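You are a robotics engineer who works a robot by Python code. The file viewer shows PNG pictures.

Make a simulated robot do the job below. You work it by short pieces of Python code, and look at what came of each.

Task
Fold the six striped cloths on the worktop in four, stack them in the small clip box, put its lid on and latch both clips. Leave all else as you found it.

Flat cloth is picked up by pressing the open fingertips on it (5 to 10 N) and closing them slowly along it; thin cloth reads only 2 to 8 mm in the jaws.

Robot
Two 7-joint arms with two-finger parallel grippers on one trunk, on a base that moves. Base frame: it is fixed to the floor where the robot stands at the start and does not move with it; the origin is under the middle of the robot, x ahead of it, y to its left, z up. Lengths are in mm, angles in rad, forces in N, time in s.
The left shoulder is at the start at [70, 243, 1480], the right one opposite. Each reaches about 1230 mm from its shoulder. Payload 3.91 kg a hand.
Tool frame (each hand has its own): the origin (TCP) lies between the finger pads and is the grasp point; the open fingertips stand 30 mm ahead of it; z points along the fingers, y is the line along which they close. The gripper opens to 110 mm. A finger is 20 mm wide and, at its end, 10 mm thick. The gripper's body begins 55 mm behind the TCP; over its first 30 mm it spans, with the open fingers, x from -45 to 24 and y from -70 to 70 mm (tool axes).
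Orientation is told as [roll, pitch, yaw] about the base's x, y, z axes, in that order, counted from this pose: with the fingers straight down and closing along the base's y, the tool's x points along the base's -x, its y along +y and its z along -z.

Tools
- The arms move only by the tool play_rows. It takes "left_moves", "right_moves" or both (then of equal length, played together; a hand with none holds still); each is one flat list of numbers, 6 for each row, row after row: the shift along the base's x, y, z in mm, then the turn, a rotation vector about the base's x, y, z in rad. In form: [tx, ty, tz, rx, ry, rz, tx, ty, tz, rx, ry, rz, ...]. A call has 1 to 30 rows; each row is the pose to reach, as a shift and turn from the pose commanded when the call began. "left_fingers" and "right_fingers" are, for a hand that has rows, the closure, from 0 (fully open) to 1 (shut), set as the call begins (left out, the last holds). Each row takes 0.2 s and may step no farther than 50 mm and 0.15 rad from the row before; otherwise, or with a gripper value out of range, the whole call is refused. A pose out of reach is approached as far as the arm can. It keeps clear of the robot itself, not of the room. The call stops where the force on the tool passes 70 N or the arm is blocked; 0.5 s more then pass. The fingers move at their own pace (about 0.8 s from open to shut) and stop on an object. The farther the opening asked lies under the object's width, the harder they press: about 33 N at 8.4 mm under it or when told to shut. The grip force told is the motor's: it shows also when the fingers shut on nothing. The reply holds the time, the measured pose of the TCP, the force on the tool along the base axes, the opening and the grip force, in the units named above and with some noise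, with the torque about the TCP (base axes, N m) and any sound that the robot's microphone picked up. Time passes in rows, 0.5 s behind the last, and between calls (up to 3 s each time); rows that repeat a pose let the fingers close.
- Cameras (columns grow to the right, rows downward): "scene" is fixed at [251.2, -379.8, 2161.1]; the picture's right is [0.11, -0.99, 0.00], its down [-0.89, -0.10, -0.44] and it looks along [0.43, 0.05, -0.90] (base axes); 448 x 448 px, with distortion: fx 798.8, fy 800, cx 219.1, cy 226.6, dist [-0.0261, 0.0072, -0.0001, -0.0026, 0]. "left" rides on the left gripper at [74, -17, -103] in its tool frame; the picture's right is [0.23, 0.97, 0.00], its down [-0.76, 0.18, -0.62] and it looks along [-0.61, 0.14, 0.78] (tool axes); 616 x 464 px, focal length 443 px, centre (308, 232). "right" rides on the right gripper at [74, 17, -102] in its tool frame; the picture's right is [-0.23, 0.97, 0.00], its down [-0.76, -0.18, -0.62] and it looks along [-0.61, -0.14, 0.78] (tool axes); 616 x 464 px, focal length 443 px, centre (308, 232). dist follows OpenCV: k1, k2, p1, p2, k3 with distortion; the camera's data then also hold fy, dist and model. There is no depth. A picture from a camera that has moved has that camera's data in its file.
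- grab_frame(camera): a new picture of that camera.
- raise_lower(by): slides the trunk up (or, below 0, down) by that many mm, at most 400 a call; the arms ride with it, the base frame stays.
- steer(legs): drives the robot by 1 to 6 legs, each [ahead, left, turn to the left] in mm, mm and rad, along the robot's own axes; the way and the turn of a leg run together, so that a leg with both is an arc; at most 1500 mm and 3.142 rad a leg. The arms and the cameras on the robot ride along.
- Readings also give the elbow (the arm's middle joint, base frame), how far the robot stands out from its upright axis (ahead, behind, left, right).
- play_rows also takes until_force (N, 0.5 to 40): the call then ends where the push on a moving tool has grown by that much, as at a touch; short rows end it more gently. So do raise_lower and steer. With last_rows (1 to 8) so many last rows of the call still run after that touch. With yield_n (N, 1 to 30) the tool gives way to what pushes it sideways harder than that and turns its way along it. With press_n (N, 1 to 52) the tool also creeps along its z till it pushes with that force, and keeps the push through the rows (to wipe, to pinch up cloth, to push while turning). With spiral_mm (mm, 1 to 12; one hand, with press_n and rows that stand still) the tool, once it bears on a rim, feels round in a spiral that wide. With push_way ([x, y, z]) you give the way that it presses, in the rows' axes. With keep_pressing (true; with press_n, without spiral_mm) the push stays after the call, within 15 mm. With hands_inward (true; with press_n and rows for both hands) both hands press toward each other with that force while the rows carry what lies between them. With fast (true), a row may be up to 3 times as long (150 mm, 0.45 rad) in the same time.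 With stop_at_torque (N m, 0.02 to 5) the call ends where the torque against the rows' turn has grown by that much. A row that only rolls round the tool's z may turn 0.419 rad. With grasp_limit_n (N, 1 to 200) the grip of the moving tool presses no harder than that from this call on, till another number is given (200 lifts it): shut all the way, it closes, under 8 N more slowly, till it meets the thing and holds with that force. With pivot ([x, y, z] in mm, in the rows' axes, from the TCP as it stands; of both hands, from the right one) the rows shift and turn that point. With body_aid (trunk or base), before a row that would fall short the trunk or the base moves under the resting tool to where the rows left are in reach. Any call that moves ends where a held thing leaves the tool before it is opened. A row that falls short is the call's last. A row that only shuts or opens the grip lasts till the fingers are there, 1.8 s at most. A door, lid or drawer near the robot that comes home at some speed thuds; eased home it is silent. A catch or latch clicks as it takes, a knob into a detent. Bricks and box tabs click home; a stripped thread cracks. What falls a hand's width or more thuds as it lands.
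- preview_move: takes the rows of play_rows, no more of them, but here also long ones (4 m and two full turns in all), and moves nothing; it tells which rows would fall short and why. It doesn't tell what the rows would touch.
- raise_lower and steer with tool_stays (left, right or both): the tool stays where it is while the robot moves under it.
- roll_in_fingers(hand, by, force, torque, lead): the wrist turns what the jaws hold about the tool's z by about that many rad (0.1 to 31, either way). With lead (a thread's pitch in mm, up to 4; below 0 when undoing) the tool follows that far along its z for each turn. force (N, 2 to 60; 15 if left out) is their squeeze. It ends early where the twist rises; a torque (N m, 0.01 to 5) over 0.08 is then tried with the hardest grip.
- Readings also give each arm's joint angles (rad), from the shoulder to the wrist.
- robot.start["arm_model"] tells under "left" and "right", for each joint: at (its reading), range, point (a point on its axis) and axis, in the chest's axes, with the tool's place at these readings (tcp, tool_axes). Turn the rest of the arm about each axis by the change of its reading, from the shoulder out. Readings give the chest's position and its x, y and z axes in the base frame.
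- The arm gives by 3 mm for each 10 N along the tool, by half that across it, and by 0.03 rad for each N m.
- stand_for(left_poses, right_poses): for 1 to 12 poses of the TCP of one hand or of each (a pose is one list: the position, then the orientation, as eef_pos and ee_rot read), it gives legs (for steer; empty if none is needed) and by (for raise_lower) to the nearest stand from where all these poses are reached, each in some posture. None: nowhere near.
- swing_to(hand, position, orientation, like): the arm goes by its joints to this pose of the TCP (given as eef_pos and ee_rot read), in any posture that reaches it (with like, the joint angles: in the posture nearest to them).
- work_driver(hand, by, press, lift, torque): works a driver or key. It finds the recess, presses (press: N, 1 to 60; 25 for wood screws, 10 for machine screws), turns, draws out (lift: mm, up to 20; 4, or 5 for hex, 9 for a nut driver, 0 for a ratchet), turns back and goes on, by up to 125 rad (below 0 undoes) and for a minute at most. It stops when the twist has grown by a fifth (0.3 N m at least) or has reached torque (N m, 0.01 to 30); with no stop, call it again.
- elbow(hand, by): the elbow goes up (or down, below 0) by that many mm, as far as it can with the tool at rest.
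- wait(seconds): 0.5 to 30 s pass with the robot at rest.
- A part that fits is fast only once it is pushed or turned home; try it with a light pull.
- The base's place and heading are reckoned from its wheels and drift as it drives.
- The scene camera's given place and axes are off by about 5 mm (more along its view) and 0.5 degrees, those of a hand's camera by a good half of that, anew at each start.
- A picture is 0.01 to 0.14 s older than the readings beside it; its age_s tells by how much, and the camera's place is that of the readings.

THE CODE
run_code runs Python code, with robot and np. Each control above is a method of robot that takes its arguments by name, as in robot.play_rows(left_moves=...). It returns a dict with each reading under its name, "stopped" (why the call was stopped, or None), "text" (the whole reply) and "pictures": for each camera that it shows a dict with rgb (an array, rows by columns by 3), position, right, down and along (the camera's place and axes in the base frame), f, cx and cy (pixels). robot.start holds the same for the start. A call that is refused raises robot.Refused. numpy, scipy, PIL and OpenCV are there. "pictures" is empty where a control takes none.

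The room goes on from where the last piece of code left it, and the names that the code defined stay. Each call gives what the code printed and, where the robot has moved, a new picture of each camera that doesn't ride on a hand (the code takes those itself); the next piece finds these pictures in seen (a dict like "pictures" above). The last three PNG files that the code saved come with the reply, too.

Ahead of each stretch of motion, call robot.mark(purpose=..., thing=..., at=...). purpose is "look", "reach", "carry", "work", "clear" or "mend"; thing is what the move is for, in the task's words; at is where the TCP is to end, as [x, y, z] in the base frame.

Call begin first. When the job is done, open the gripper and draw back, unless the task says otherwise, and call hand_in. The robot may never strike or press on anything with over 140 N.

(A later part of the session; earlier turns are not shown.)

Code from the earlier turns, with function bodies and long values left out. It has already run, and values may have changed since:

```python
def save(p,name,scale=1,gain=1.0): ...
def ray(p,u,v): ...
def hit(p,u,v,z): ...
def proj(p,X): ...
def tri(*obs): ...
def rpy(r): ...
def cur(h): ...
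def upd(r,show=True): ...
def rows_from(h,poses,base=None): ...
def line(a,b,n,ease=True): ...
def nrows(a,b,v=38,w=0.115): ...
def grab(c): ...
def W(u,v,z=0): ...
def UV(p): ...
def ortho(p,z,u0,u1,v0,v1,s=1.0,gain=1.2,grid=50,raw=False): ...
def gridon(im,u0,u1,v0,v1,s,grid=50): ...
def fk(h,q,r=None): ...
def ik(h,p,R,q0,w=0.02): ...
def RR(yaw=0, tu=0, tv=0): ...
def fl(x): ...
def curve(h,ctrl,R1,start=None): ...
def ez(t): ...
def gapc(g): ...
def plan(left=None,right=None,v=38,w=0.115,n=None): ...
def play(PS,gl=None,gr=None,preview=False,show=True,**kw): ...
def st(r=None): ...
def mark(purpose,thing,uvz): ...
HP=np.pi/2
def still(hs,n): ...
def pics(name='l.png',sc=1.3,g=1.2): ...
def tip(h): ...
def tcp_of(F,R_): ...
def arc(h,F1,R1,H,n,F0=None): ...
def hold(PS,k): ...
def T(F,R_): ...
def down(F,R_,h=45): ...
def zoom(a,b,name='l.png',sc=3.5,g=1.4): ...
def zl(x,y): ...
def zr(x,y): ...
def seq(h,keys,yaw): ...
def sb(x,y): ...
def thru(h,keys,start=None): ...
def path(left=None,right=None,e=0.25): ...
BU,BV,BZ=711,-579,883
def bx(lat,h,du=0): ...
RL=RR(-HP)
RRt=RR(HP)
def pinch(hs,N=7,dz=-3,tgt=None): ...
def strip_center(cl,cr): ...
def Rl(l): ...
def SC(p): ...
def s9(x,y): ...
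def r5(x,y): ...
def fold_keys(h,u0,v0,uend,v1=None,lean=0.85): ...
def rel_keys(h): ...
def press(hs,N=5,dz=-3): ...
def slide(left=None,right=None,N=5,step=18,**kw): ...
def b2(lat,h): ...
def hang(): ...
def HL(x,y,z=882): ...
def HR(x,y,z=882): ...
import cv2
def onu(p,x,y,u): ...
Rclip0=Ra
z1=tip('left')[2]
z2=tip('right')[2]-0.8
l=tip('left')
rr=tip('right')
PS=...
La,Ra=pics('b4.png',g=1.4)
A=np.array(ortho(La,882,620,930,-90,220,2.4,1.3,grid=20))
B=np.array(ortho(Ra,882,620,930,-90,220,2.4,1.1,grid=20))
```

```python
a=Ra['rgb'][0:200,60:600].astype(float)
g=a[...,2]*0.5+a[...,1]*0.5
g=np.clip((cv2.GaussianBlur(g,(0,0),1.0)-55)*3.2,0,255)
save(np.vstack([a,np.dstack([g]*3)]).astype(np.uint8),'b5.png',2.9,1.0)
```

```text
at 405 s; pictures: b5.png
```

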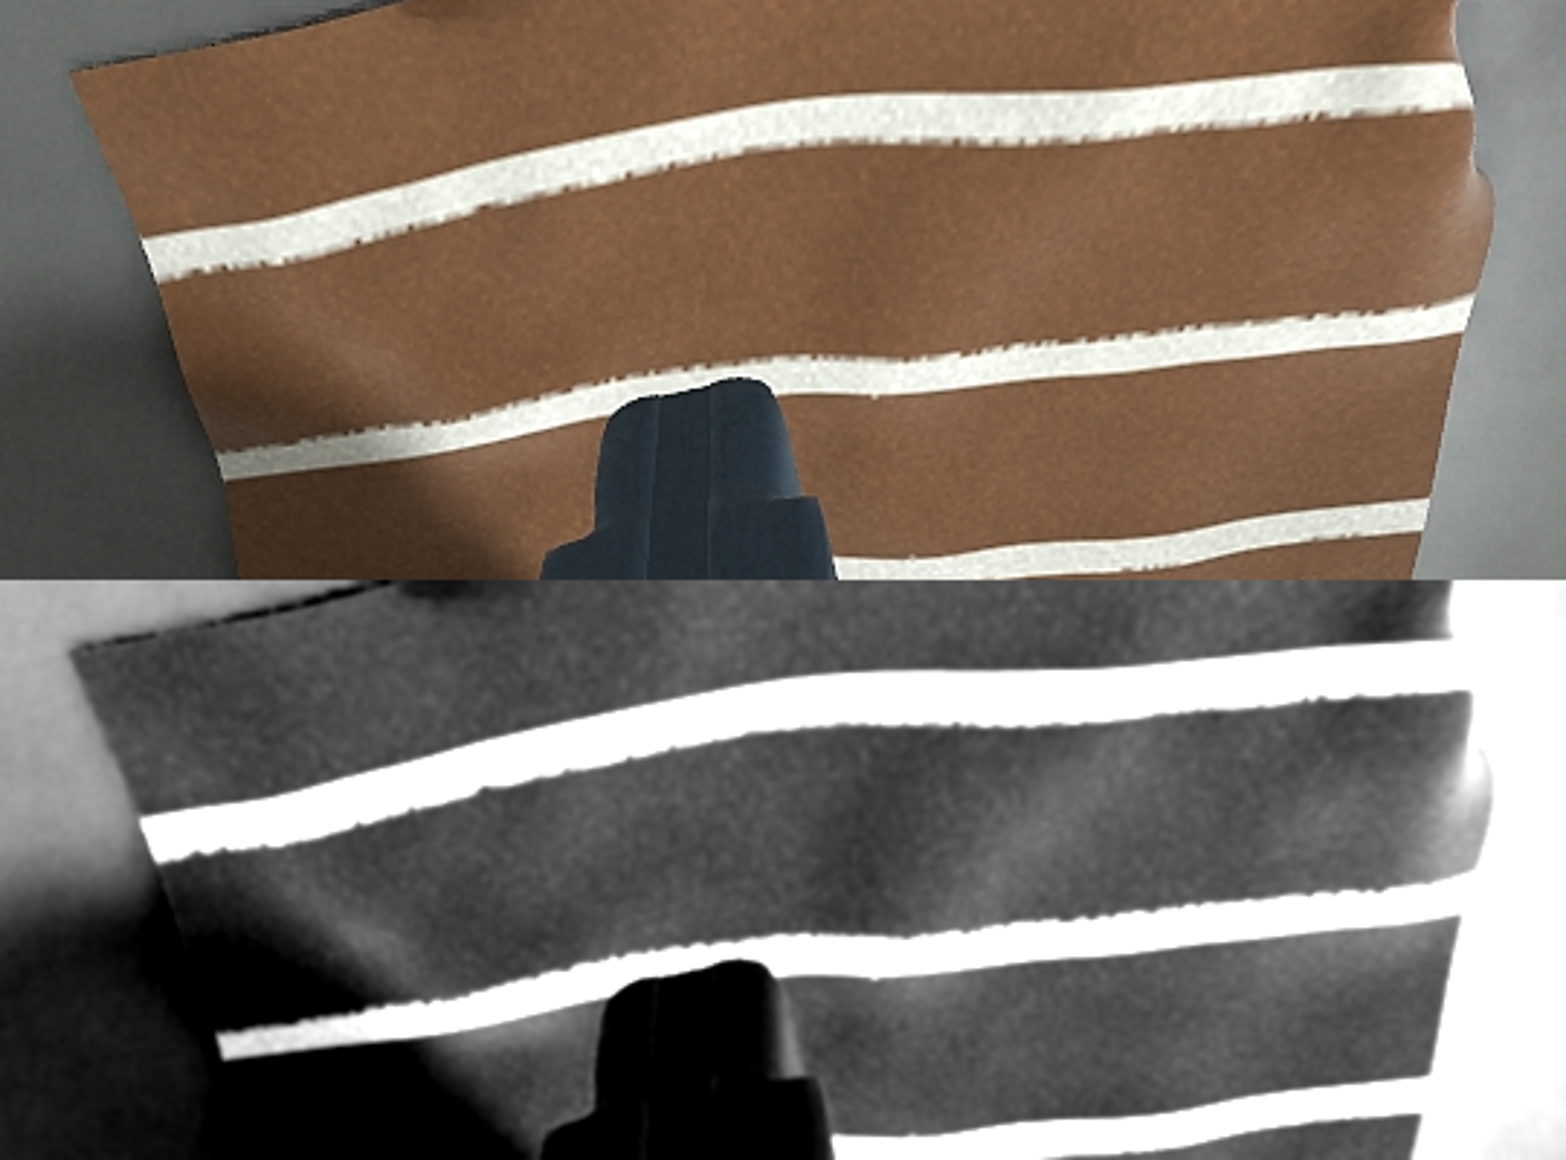

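```python
PS=path(left=[((775,154,925),RR(-HP-.07),22),((775,152.5,889),RR(-HP-.1),14)],right=[((754,-52,925),RR(HP-.07),22),((752,-54,889),RR(HP-.1),14)])
play(PS,gl=33,gr=33)
La,Ra=pics('b6.png',g=1.4)
```

```text
t=407.1 stop=None
  left uvz [774.9 152.6 918.6] rot [-0.002, -0.002, -1.663] F [0.1 0.3 0.6] gap 33.0 gf 0.1 elb [ 621.  631. 1171.]
  right uvz [751.9 -54.1 919.6] rot [0.0, 0.0, 1.47] F [-0.3  0.2  0.5] gap 33.0 gf 0.0 elb [ 495. -469. 1240.]
at 407 s; pictures: scene, b6.png
```

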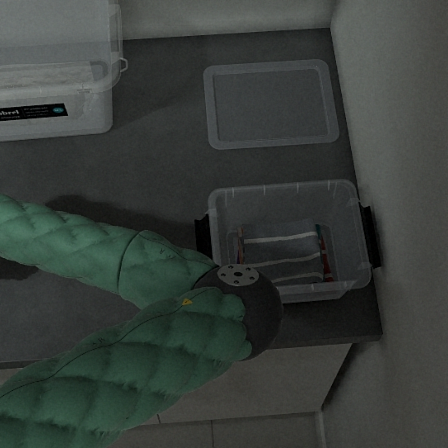

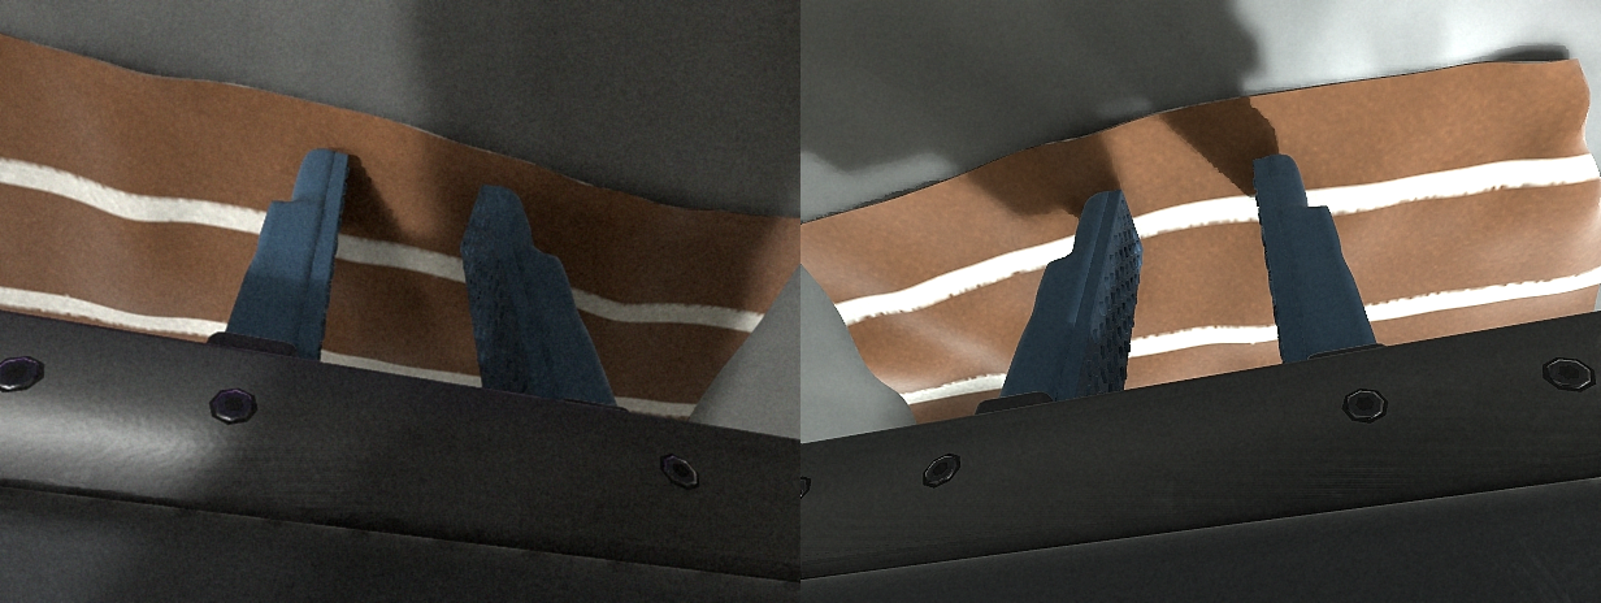

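```python
r=pinch(('left','right'),7)
if 1.5<r['left_finger_gap']<5 and 1.5<r['right_finger_gap']<5:
    mark('work','brown cloth',T((803,-85,1012),RL))
    PS=path(left=[((777,152,925),RR(-HP-.1),22),((786,146,990),RR(-HP-.07),26),((797,90,1022),RR(-HP-.02),32),((803,-85,1015),RL,34)],
            right=[((755,-54.5,925),RR(HP-.1),22),((770,-61,990),RR(HP-.07),26),((793,-117.5,1022),RR(HP-.02),32),((803,-292.5,1015),RRt,34)])
    play(PS)
La,Ra=pics('b7.png',g=1.4)
S=grab('scene')
save(S['rgb'][130:300,0:200],'b7s.png',5,1.7)
```

```text
press [6.7, 6.8]
t=410.2 stop=None
  left uvz [775.  152.1 911.4] rot [-0.002, -0.002, -1.669] F [-0.7  0.7  6.8] gap 2.2 gf 32.2 elb [ 619.  629. 1168.]
  right uvz [752.3 -54.2 911.6] rot [0.004, -0.002, 1.47] F [-0.6  0.9  7. ] gap 2.2 gf 32.9 elb [ 495. -467. 1237.]
t=413.7 stop=None
  left uvz [ 802.   -86.1 1042.7] rot [0.005, -0.005, -1.571] F [-0.1  0.5  0.6] gap 2.2 gf 33.0 elb [ 694.  411. 1202.]
  right uvz [ 802.5 -293.7 1042.8] rot [-0.004, 0.002, 1.566] F [0.  0.1 0.2] gap 2.2 gf 33.3 elb [ 397. -567. 1369.]
at 414 s; pictures: scene, b7.png, b7s.png
```

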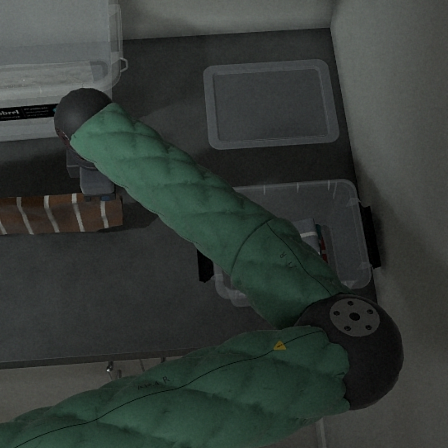

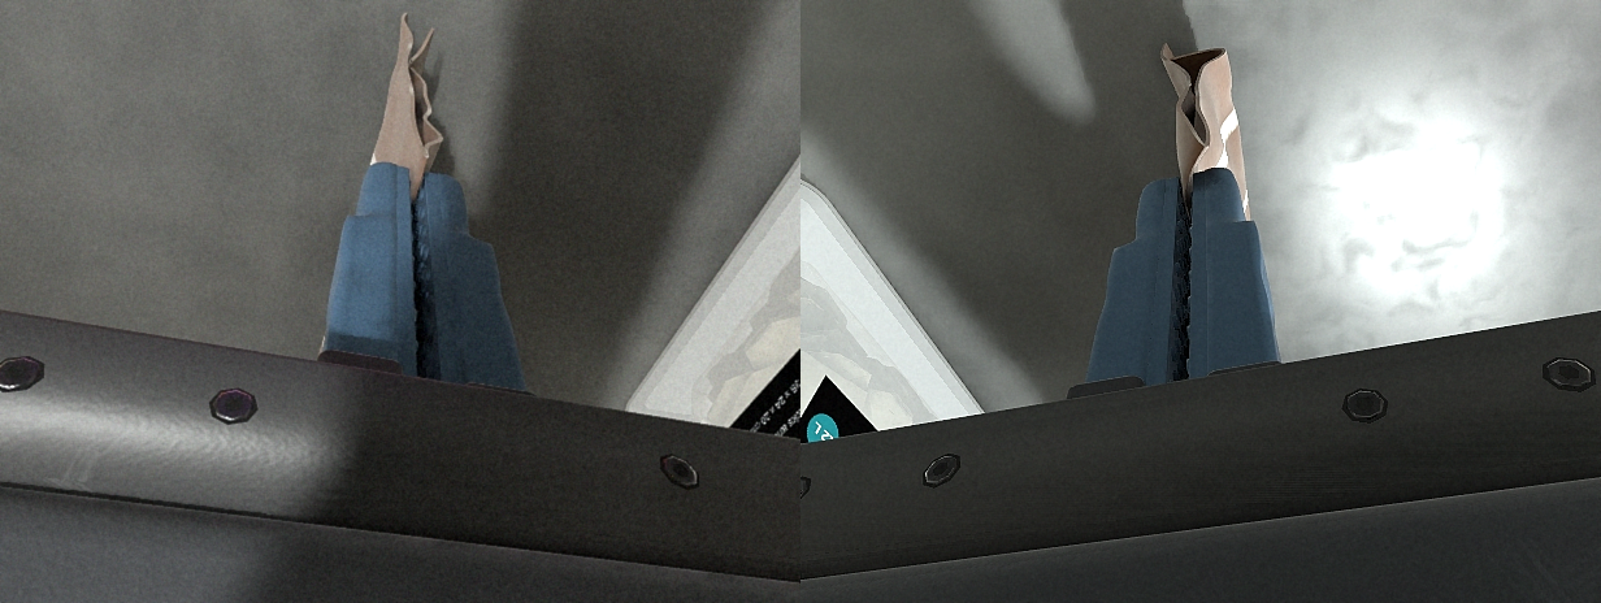

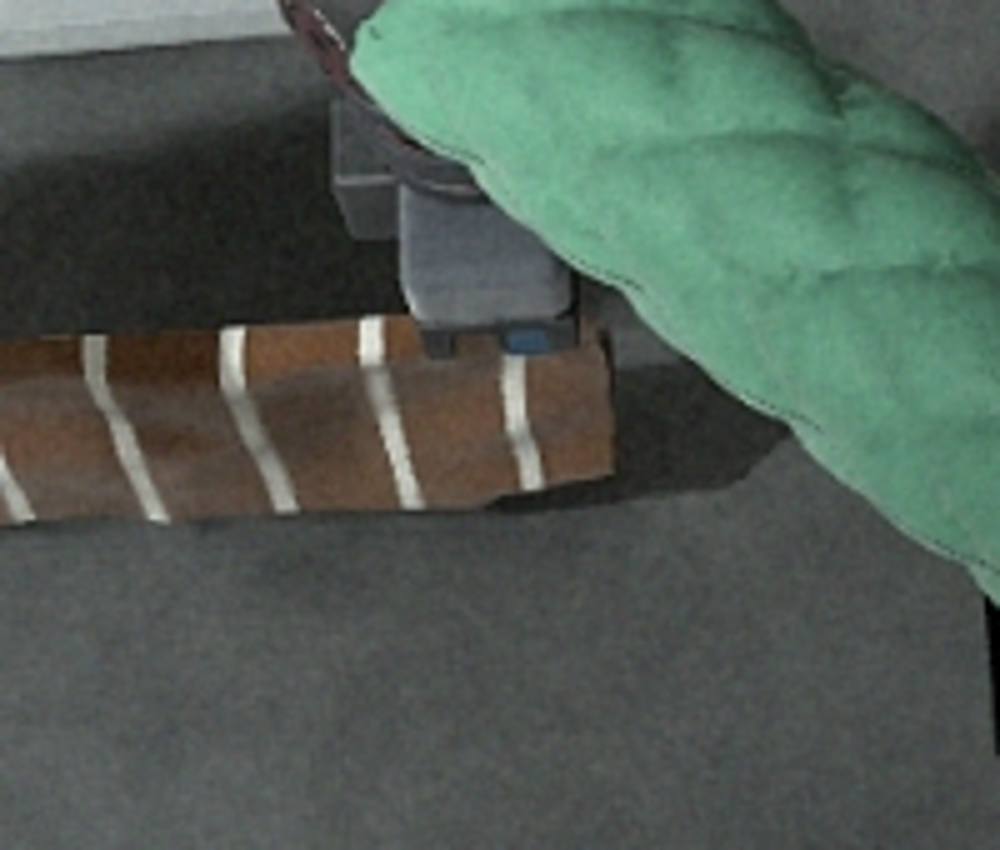

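```python
save(Ra['rgb'][15:150,245:375],'b8.png',7.5,1.25)
```

```text
at 414 s; pictures: b8.png
```

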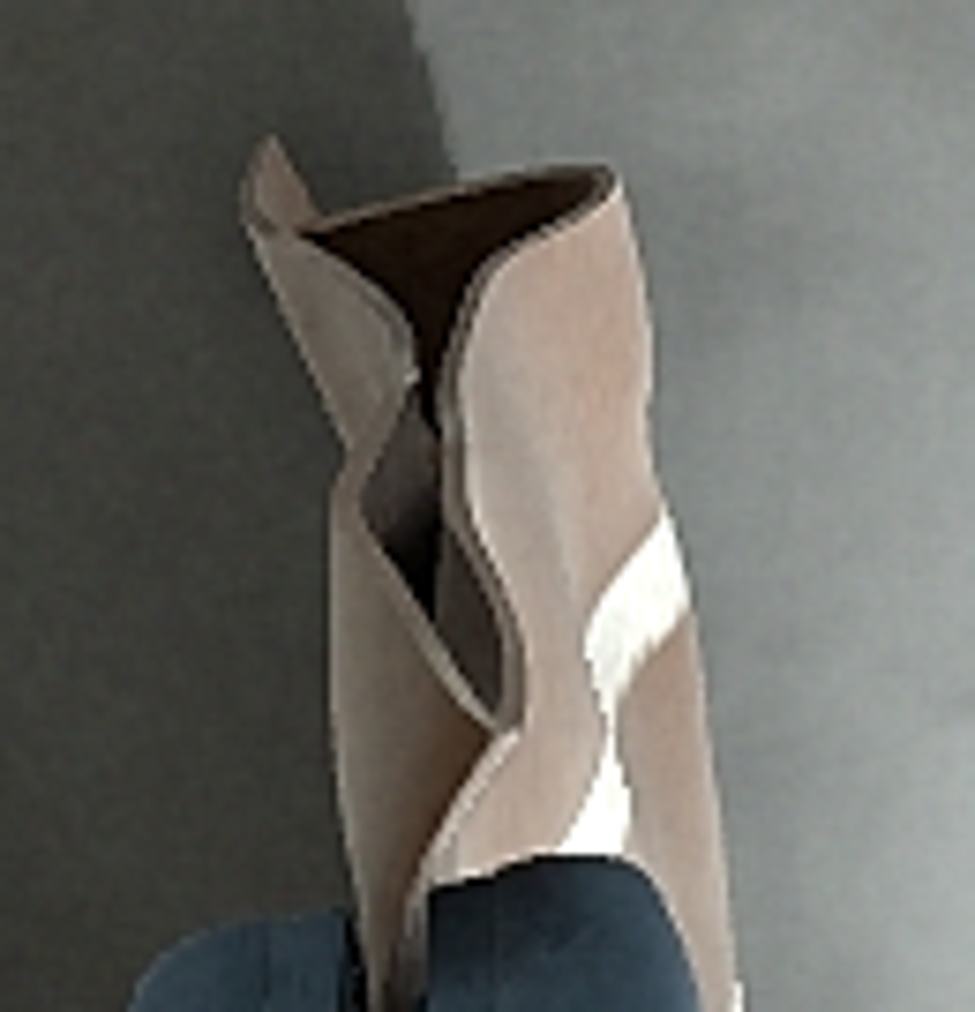

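```python
mark('work','brown cloth',T((652,-85,899),RR(-HP,tu=-.85)))
PS=path(left=fold_keys('left',800,-85,655,-85)[3:],right=fold_keys('right',800,-292.5,655,-292.5)[3:])
play(PS)
La,Ra=pics('b9.png',g=1.3)
save(Ra['rgb'][0:160,130:340],'b9z.png',6,1.25)
S=grab('scene')
save(S['rgb'][220:350,0:200],'b9s.png',5,1.7)
```

```text
t=416.9 stop=None
  left uvz [629.9 -84.4 919. ] rot [0.85, 0.0, -1.567] F [0.5 0.3 0.7] gap 2.2 gf 33.0 elb [ 651.  382. 1145.]
  right uvz [ 628.9 -291.9  919.4] rot [-0.848, 0.0, 1.572] F [ 0.6 -1.3  0.6] gap 2.0 gf 33.2 elb [ 272. -595. 1385.]
at 417 s; pictures: scene, b9.png, b9z.png, b9s.png
```

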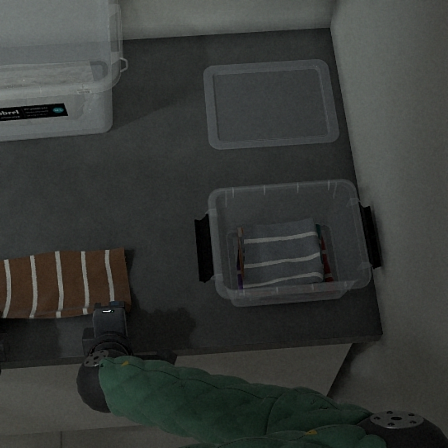

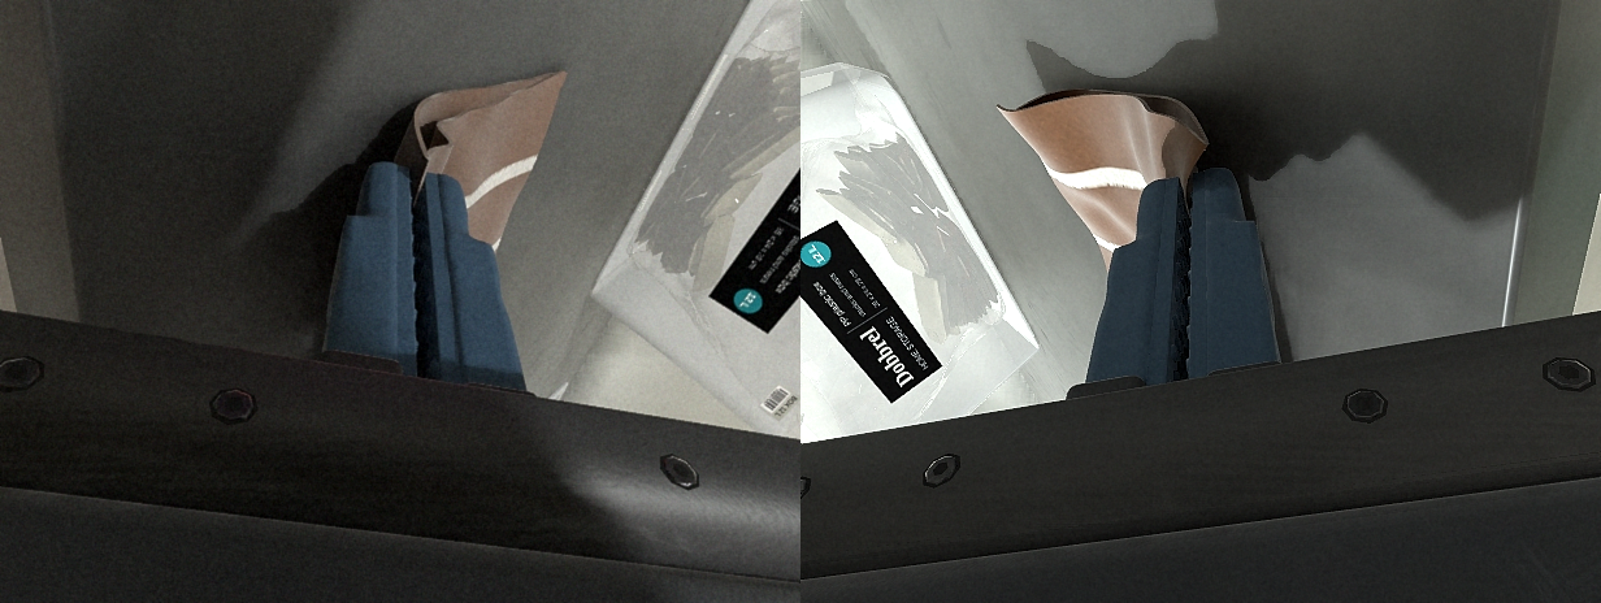

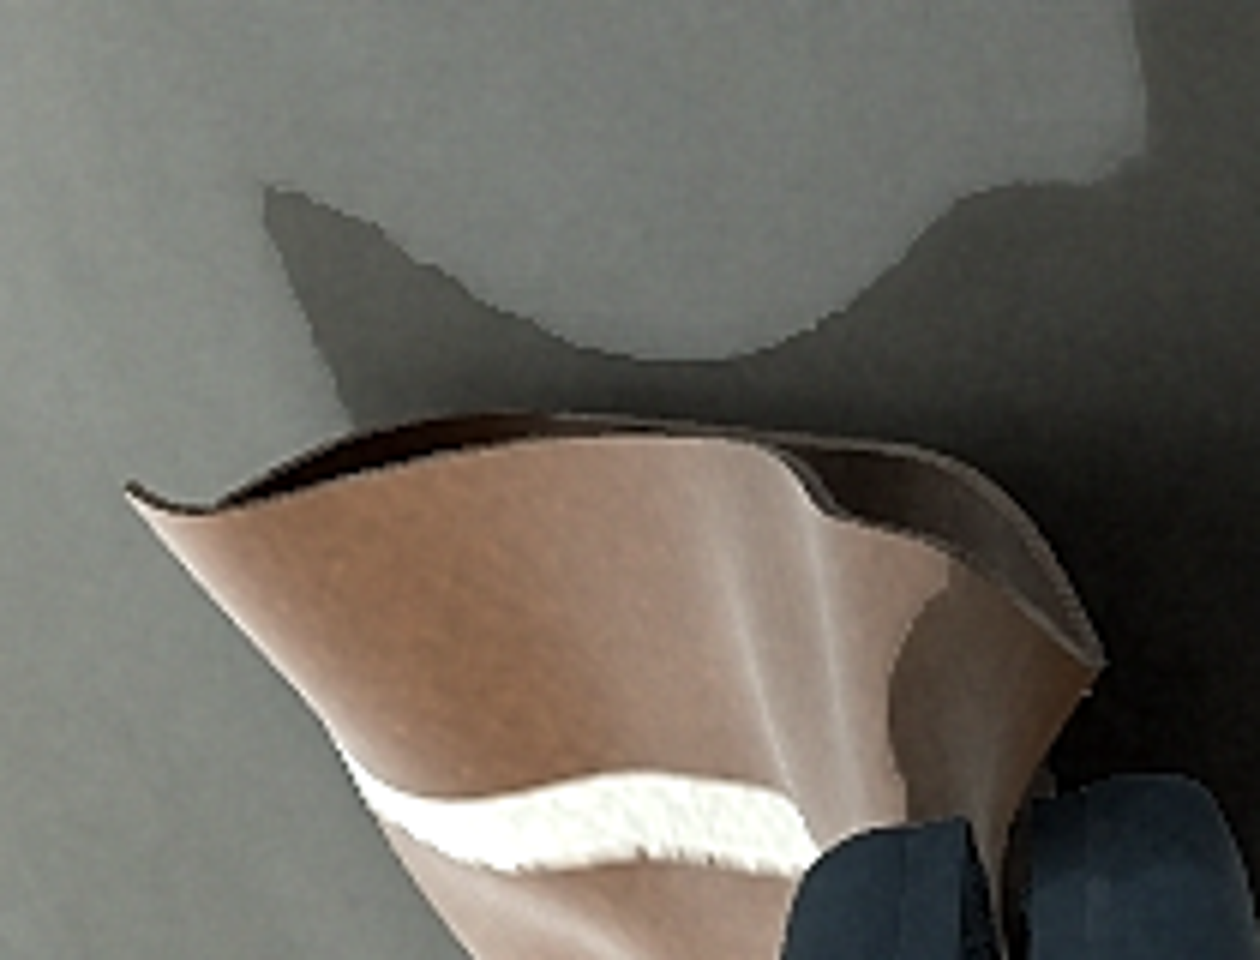

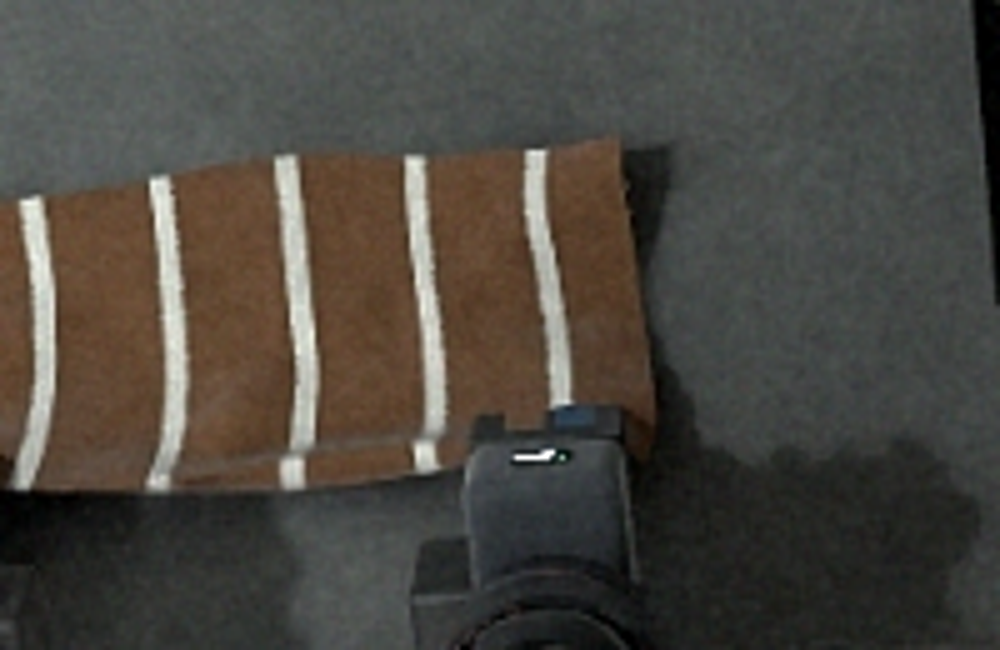

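```python
mark('reach','brown cloth',T((688,-190,965),RR(0)))
PS=hold(path(left=rel_keys('left')+[((615,-60,945),RR(-HP,tu=-.28),20),((690,20,1020),RL,20)],
             right=rel_keys('right')+[((620,-280,940),RR(HP*.8,tu=-.28),25),((688,-190,965),RR(0),25)]),2)
print(len(PS['left']))
play(PS,gl=16,gr=16)
La,Ra=pics('b10.png')
save(ortho(Ra,884,620,820,-350,-30,2.6,1.2,grid=20),'b10o.png')
```

```text
22
t=422.6 stop=None
  left uvz [ 690.9   21.2 1050.3] rot [-0.005, 0.002, -1.574] F [-0.1  0.5  0.6] gap 16.4 gf 0.0 elb [ 666.  521. 1177.]
  right uvz [ 688.7 -189.8  995.3] rot [-0.002, 0.002, 0.004] F [0.  0.1 0.4] gap 16.0 gf 0.0 elb [ 375. -561. 1321.]
at 423 s; pictures: scene, b10.png, b10o.png
```

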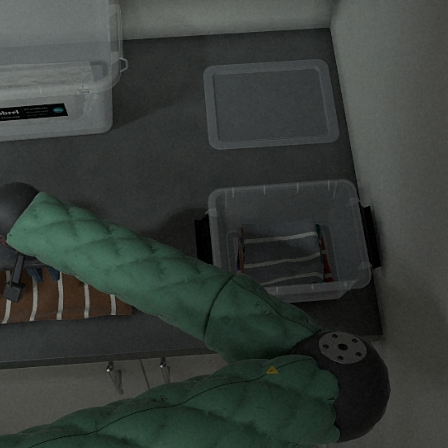

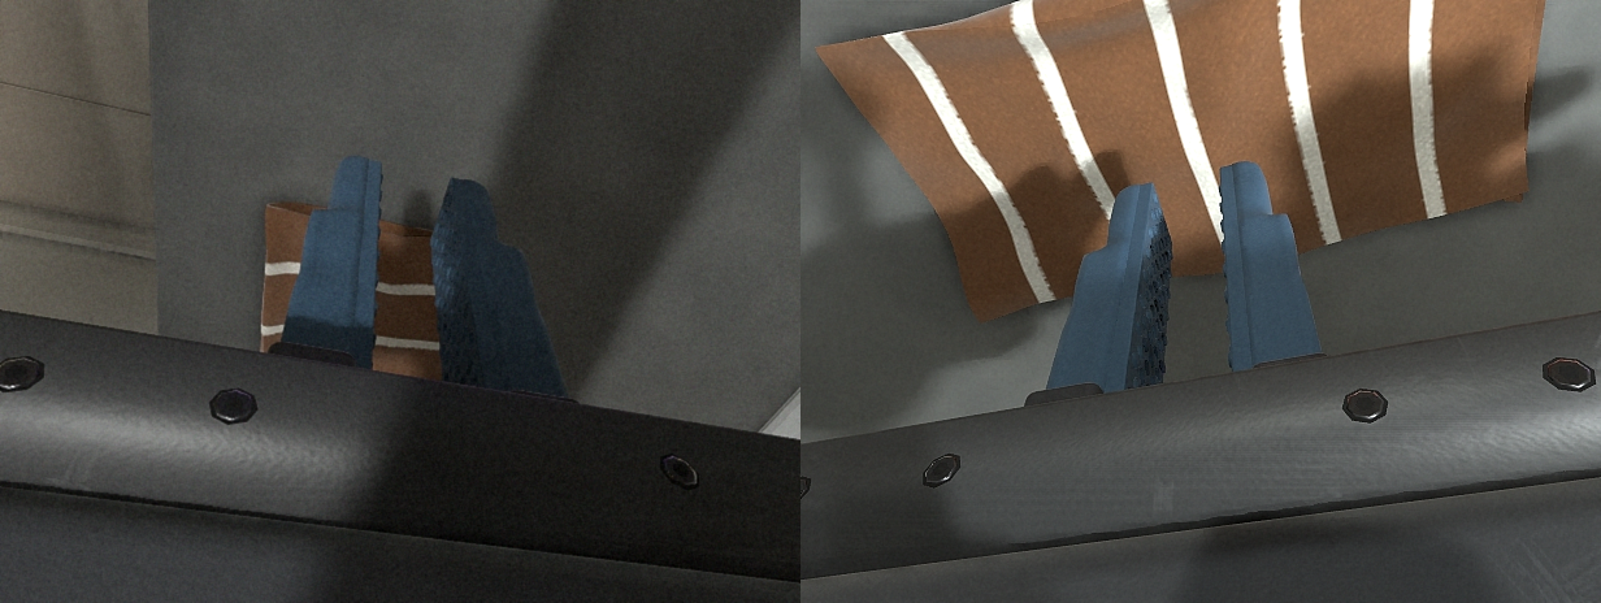

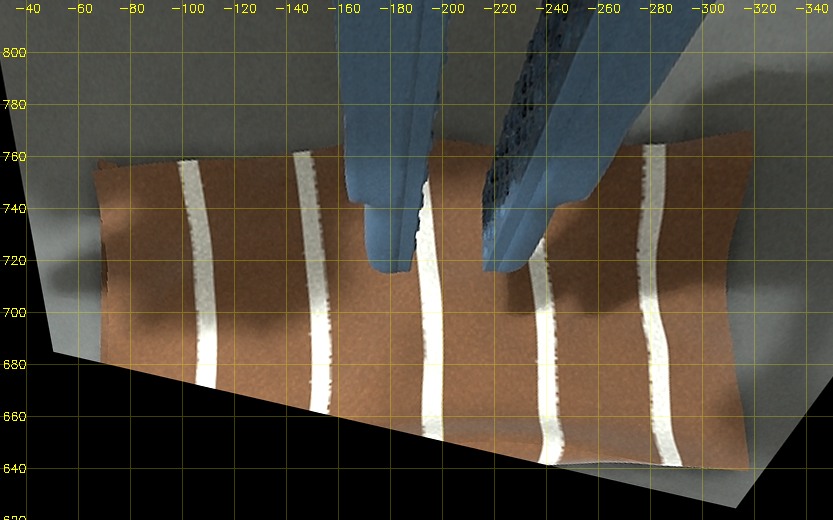

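```python
PS=path(right=[((701,-191,890),RR(.025),18)])
play(PS,gr=54)
r=press(('right',),8)
r=play(still(('right',),3),gr=0,press_n=8,grasp_limit_n=7)
La,Ra=pics('b11.png')
```

```text
t=424.0 stop=None
  left uvz [ 690.7   20.9 1050.3] rot [-0.003, 0.002, -1.574] F [0.1 0.3 0.8] gap 16.4 gf 0.0 elb [ 666.  520. 1177.]
  right uvz [ 701.4 -191.   919.5] rot [0.0, -0.002, 0.023] F [-0.1  0.1  0.7] gap 54.0 gf 0.1 elb [ 387. -545. 1288.]
t=425.0 stop=None
  left uvz [ 690.    21.2 1050.7] rot [-0.003, 0.002, -1.574] F [0.2 0.3 0.9] gap 16.4 gf 0.1 elb [ 666.  520. 1177.]
  right uvz [ 701.  -190.9  912. ] rot [0.0, -0.004, 0.023] F [ 0.1 -0.6  8.3] gap 54.0 gf 0.1 elb [ 388. -543. 1285.]
t=429.6 stop=None
  left uvz [ 690.4   21.  1050.6] rot [-0.003, 0.002, -1.574] F [0.2 0.3 0.9] gap 16.4 gf 0.1 elb [ 666.  520. 1177.]
  right uvz [ 701.1 -191.7  912. ] rot [0.003, -0.007, 0.024] F [ 0.1 -1.4  9.5] gap 3.6 gf 7.7 elb [ 387. -543. 1285.]
at 430 s; pictures: scene, b11.png
```

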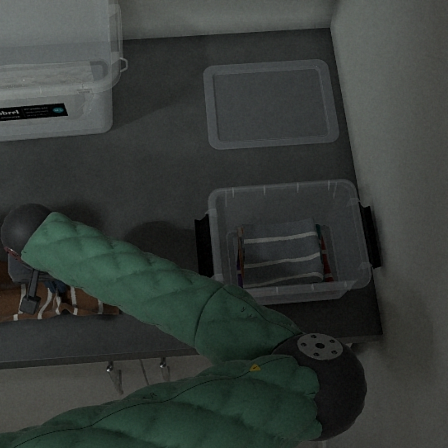

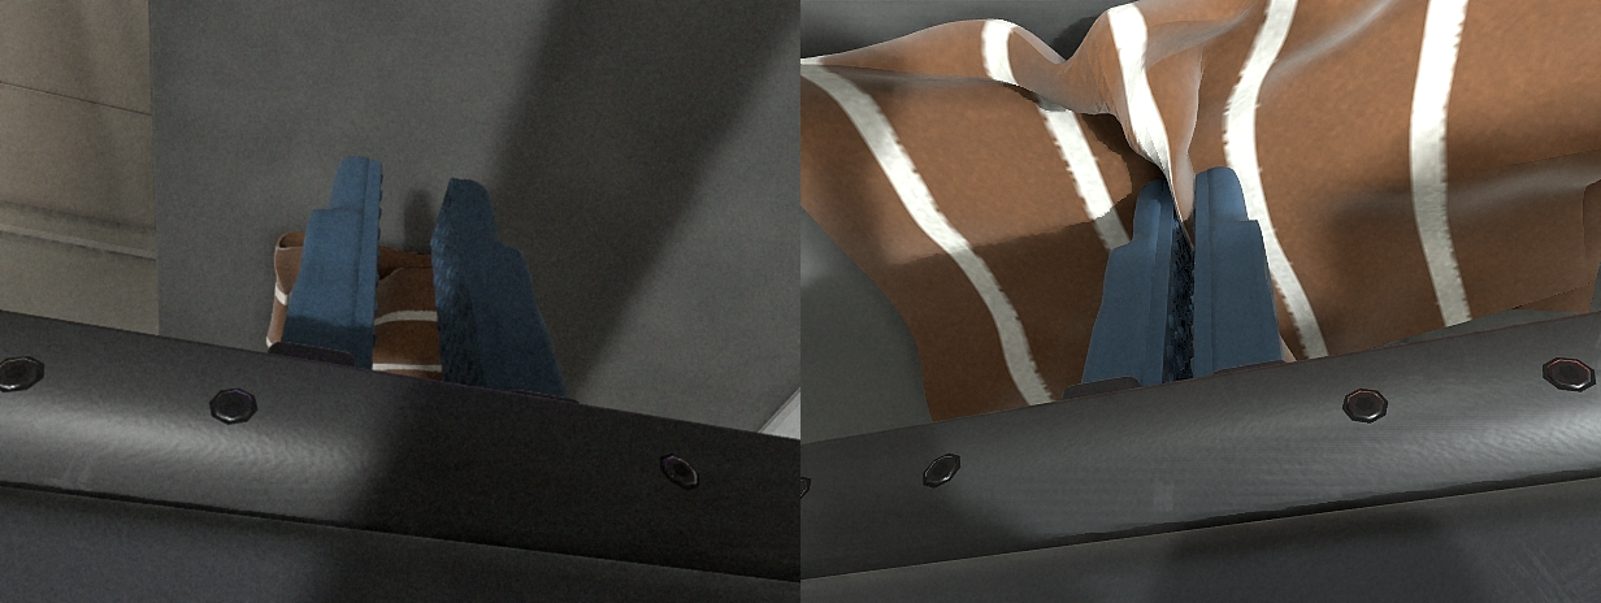

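```python
print('lower',HL(400,250),HL(288,233),'top',HL(405,268,885),HL(290,248,890))
save(La['rgb'][160:300,190:360],'b12.png',6,1.9)
```

```text
lower [713.1 -77.9 882. ] [650.8 -81.  882. ] top [718.2 -87.2 885. ] [653.6 -85.  890. ]
at 430 s; pictures: b12.png
```

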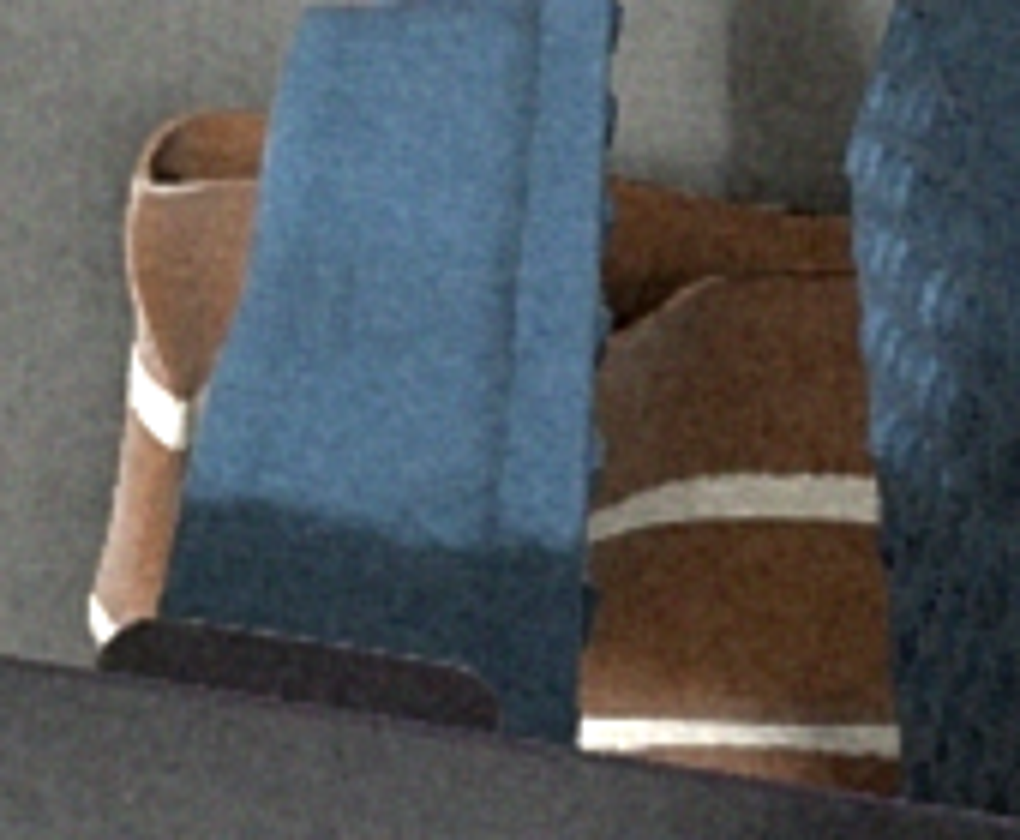

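```python
r=play(still(('right',),2),gr=0,press_n=6,grasp_limit_n=25)
if 2.7<=r['right_finger_gap']<=4.5:
    mark('carry','brown cloth',(705,-330,1170))
    PS=plan(right=([(701,-191,1060),(702,-193,1165),(705,-330,1170)],RR(0)),v=30)
    play(PS)
La,Ra=pics('b13.png')
S=grab('scene')
save(S['rgb'][130:400,0:400],'b13s.png',3,1.7)
```

```text
t=430.1 stop=None
  left uvz [ 690.7   21.  1050.2] rot [-0.005, 0.002, -1.574] F [0.2 0.3 0.9] gap 16.4 gf 0.0 elb [ 666.  520. 1177.]
  right uvz [ 701.5 -191.7  912.1] rot [0.005, 0.0, 0.026] F [ 0.  -1.   7.1] gap 3.0 gf 33.2 elb [ 387. -543. 1285.]
t=433.6 stop=None
  left uvz [ 690.4   20.9 1050.4] rot [-0.003, 0.002, -1.574] F [0.3 0.4 0.7] gap 16.4 gf 0.1 elb [ 666.  521. 1177.]
  right uvz [ 704.  -329.  1167.8] rot [-0.004, 0.003, -0.0] F [-0.1  0.1  0.4] gap 3.0 gf 33.0 elb [ 288. -602. 1451.]
at 434 s; pictures: scene, b13.png, b13s.png
```

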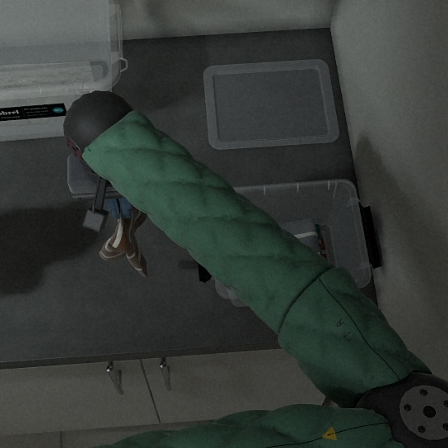

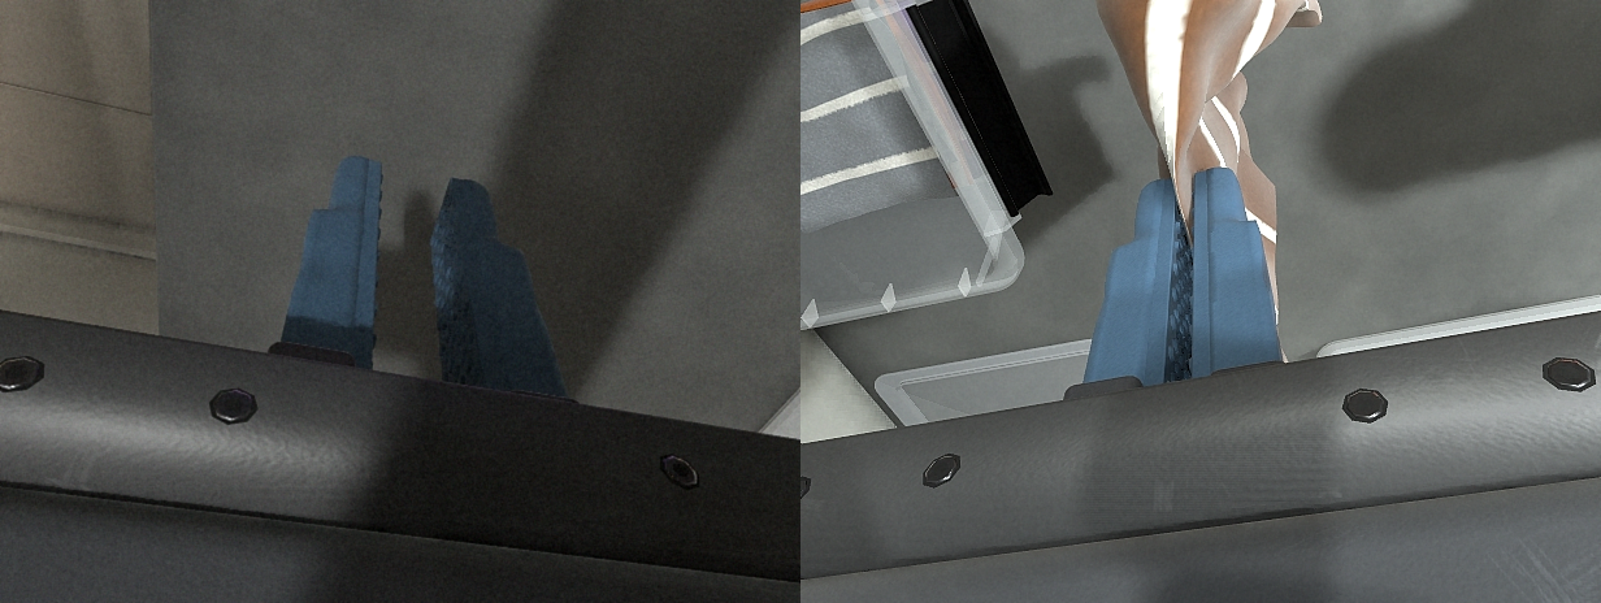

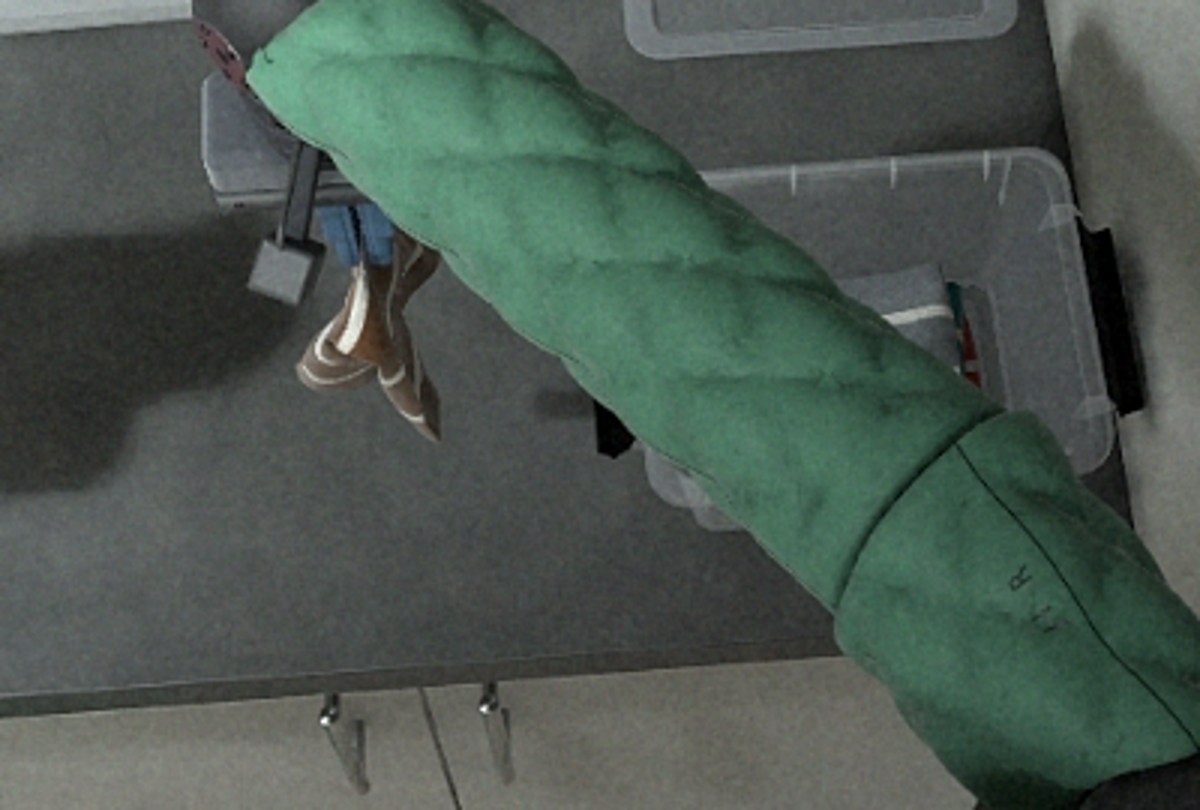

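```python
Ss=[grab('scene')['rgb'].astype(float) for _ in range(6)]
Sm=np.mean(Ss,0)
a=cv2.resize(np.clip(Sm[195:290,85:165]*2.2,0,255),None,fx=9,fy=9,interpolation=cv2.INTER_CUBIC)
b=cv2.resize(Ra['rgb'][0:285,200:440].astype(float),None,fx=3,fy=3,interpolation=cv2.INTER_CUBIC)
save(np.clip(np.hstack([a,b]),0,255).astype(np.uint8),'b14.png')
```

```text
at 436 s; pictures: b14.png
```

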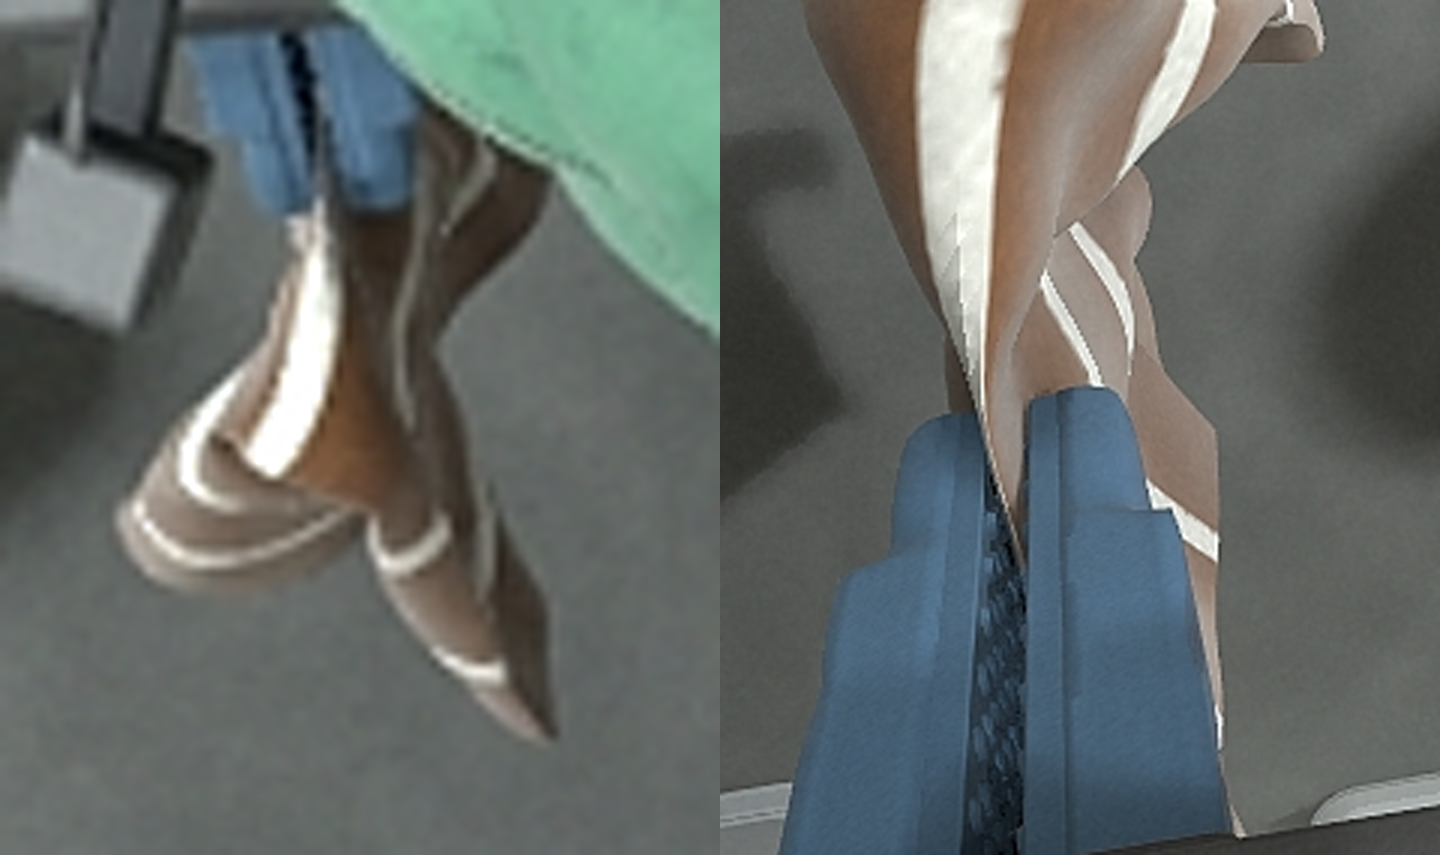

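```python
Sst=SC(seen['scene'])
# stripes of the grey cloth: scene picture of b1s (crop [150:330,170:400], x4.5) and hand picture Rclip0
def sp(x,y): return (170+x/4.5-0.39,150+y/4.5-0.39)
sA=[(340,411),(420,404),(500,398),(580,386),(650,374)]
sB=[(340,523),(420,512),(520,497),(600,487),(665,469)]
hA=[(1318,130),(1260,137),(1200,147),(1140,156),(1088,170)]
hB=[(1325,34),(1260,42),(1190,58),(1120,72),(1062,92)]
for nm,s_,h_ in(('far',sA,hA),('mid',sB,hB)):
    for (x,y) in h_:
        best=None
        for z in np.arange(895,960,1.):
            p=UV(hit(Rclip0,(x-801)/1.3,y/1.3,z))
            Q=np.array([UV(hit(Sst,*sp(*q),z)) for q in s_])
            du=np.interp(-p[1],-Q[:,1],Q[:,0])-p[0]
            if best is None or abs(du)<best[0]:best=(abs(du),np.round(p))
        print(nm,best[1],'lat',round(best[1][1]-BV),'h',best[1][2]-BZ)
```

```text
far [ 726. -523.  959.] lat 56 h 76.0
far [ 726. -547.  959.] lat 32 h 76.0
far [ 727. -573.  959.] lat 6 h 76.0
far [ 727. -600.  959.] lat -21 h 76.0
far [ 731. -624.  959.] lat -45 h 76.0
mid [ 699. -513.  918.] lat 66 h 35.0
mid [ 693. -543.  936.] lat 36 h 53.0
mid [ 696. -574.  937.] lat 5 h 54.0
mid [ 697. -604.  939.] lat -25 h 56.0
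mid [ 701. -631.  940.] lat -52 h 57.0
at 436 s; pictures: none, as the robot has not moved
```

```python
def hp(x,y): return ((x-801)/1.3,y/1.3)
for nm,h_,s_ in[('far stripe L end',(1322,130),(334,411)),('mid stripe L end',(1328,34),(334,523)),('far R corner',(1097,217),(655,318)),('far stripe R',(1084,171),(658,377)),('mid stripe R',(1057,95),(672,468))]:
    o=tri((Rclip0,*hp(*h_)),(Sst,*sp(*s_)));p=UV(o[0]);print(nm,np.round(p),'lat',round(p[1]-BV),'h',round(p[2]-BZ),o[1])
save(np.clip(Ra['rgb'][0:230,0:220],0,255),'b15.png',4,1.2)
```

```text
far stripe L end [ 744. -514.  918.] lat 65 h 35 [0.6, 0.6]
mid stripe L end [ 700. -511.  914.] lat 68 h 31 [0.3, 0.3]
far R corner [ 787. -644.  897.] lat -65 h 14 [1.7, 1.7]
far stripe R [ 755. -641.  906.] lat -62 h 23 [0.4, 0.4]
mid stripe R [ 706. -637.  931.] lat -58 h 48 [0.6, 0.6]
at 436 s; pictures: b15.png
```

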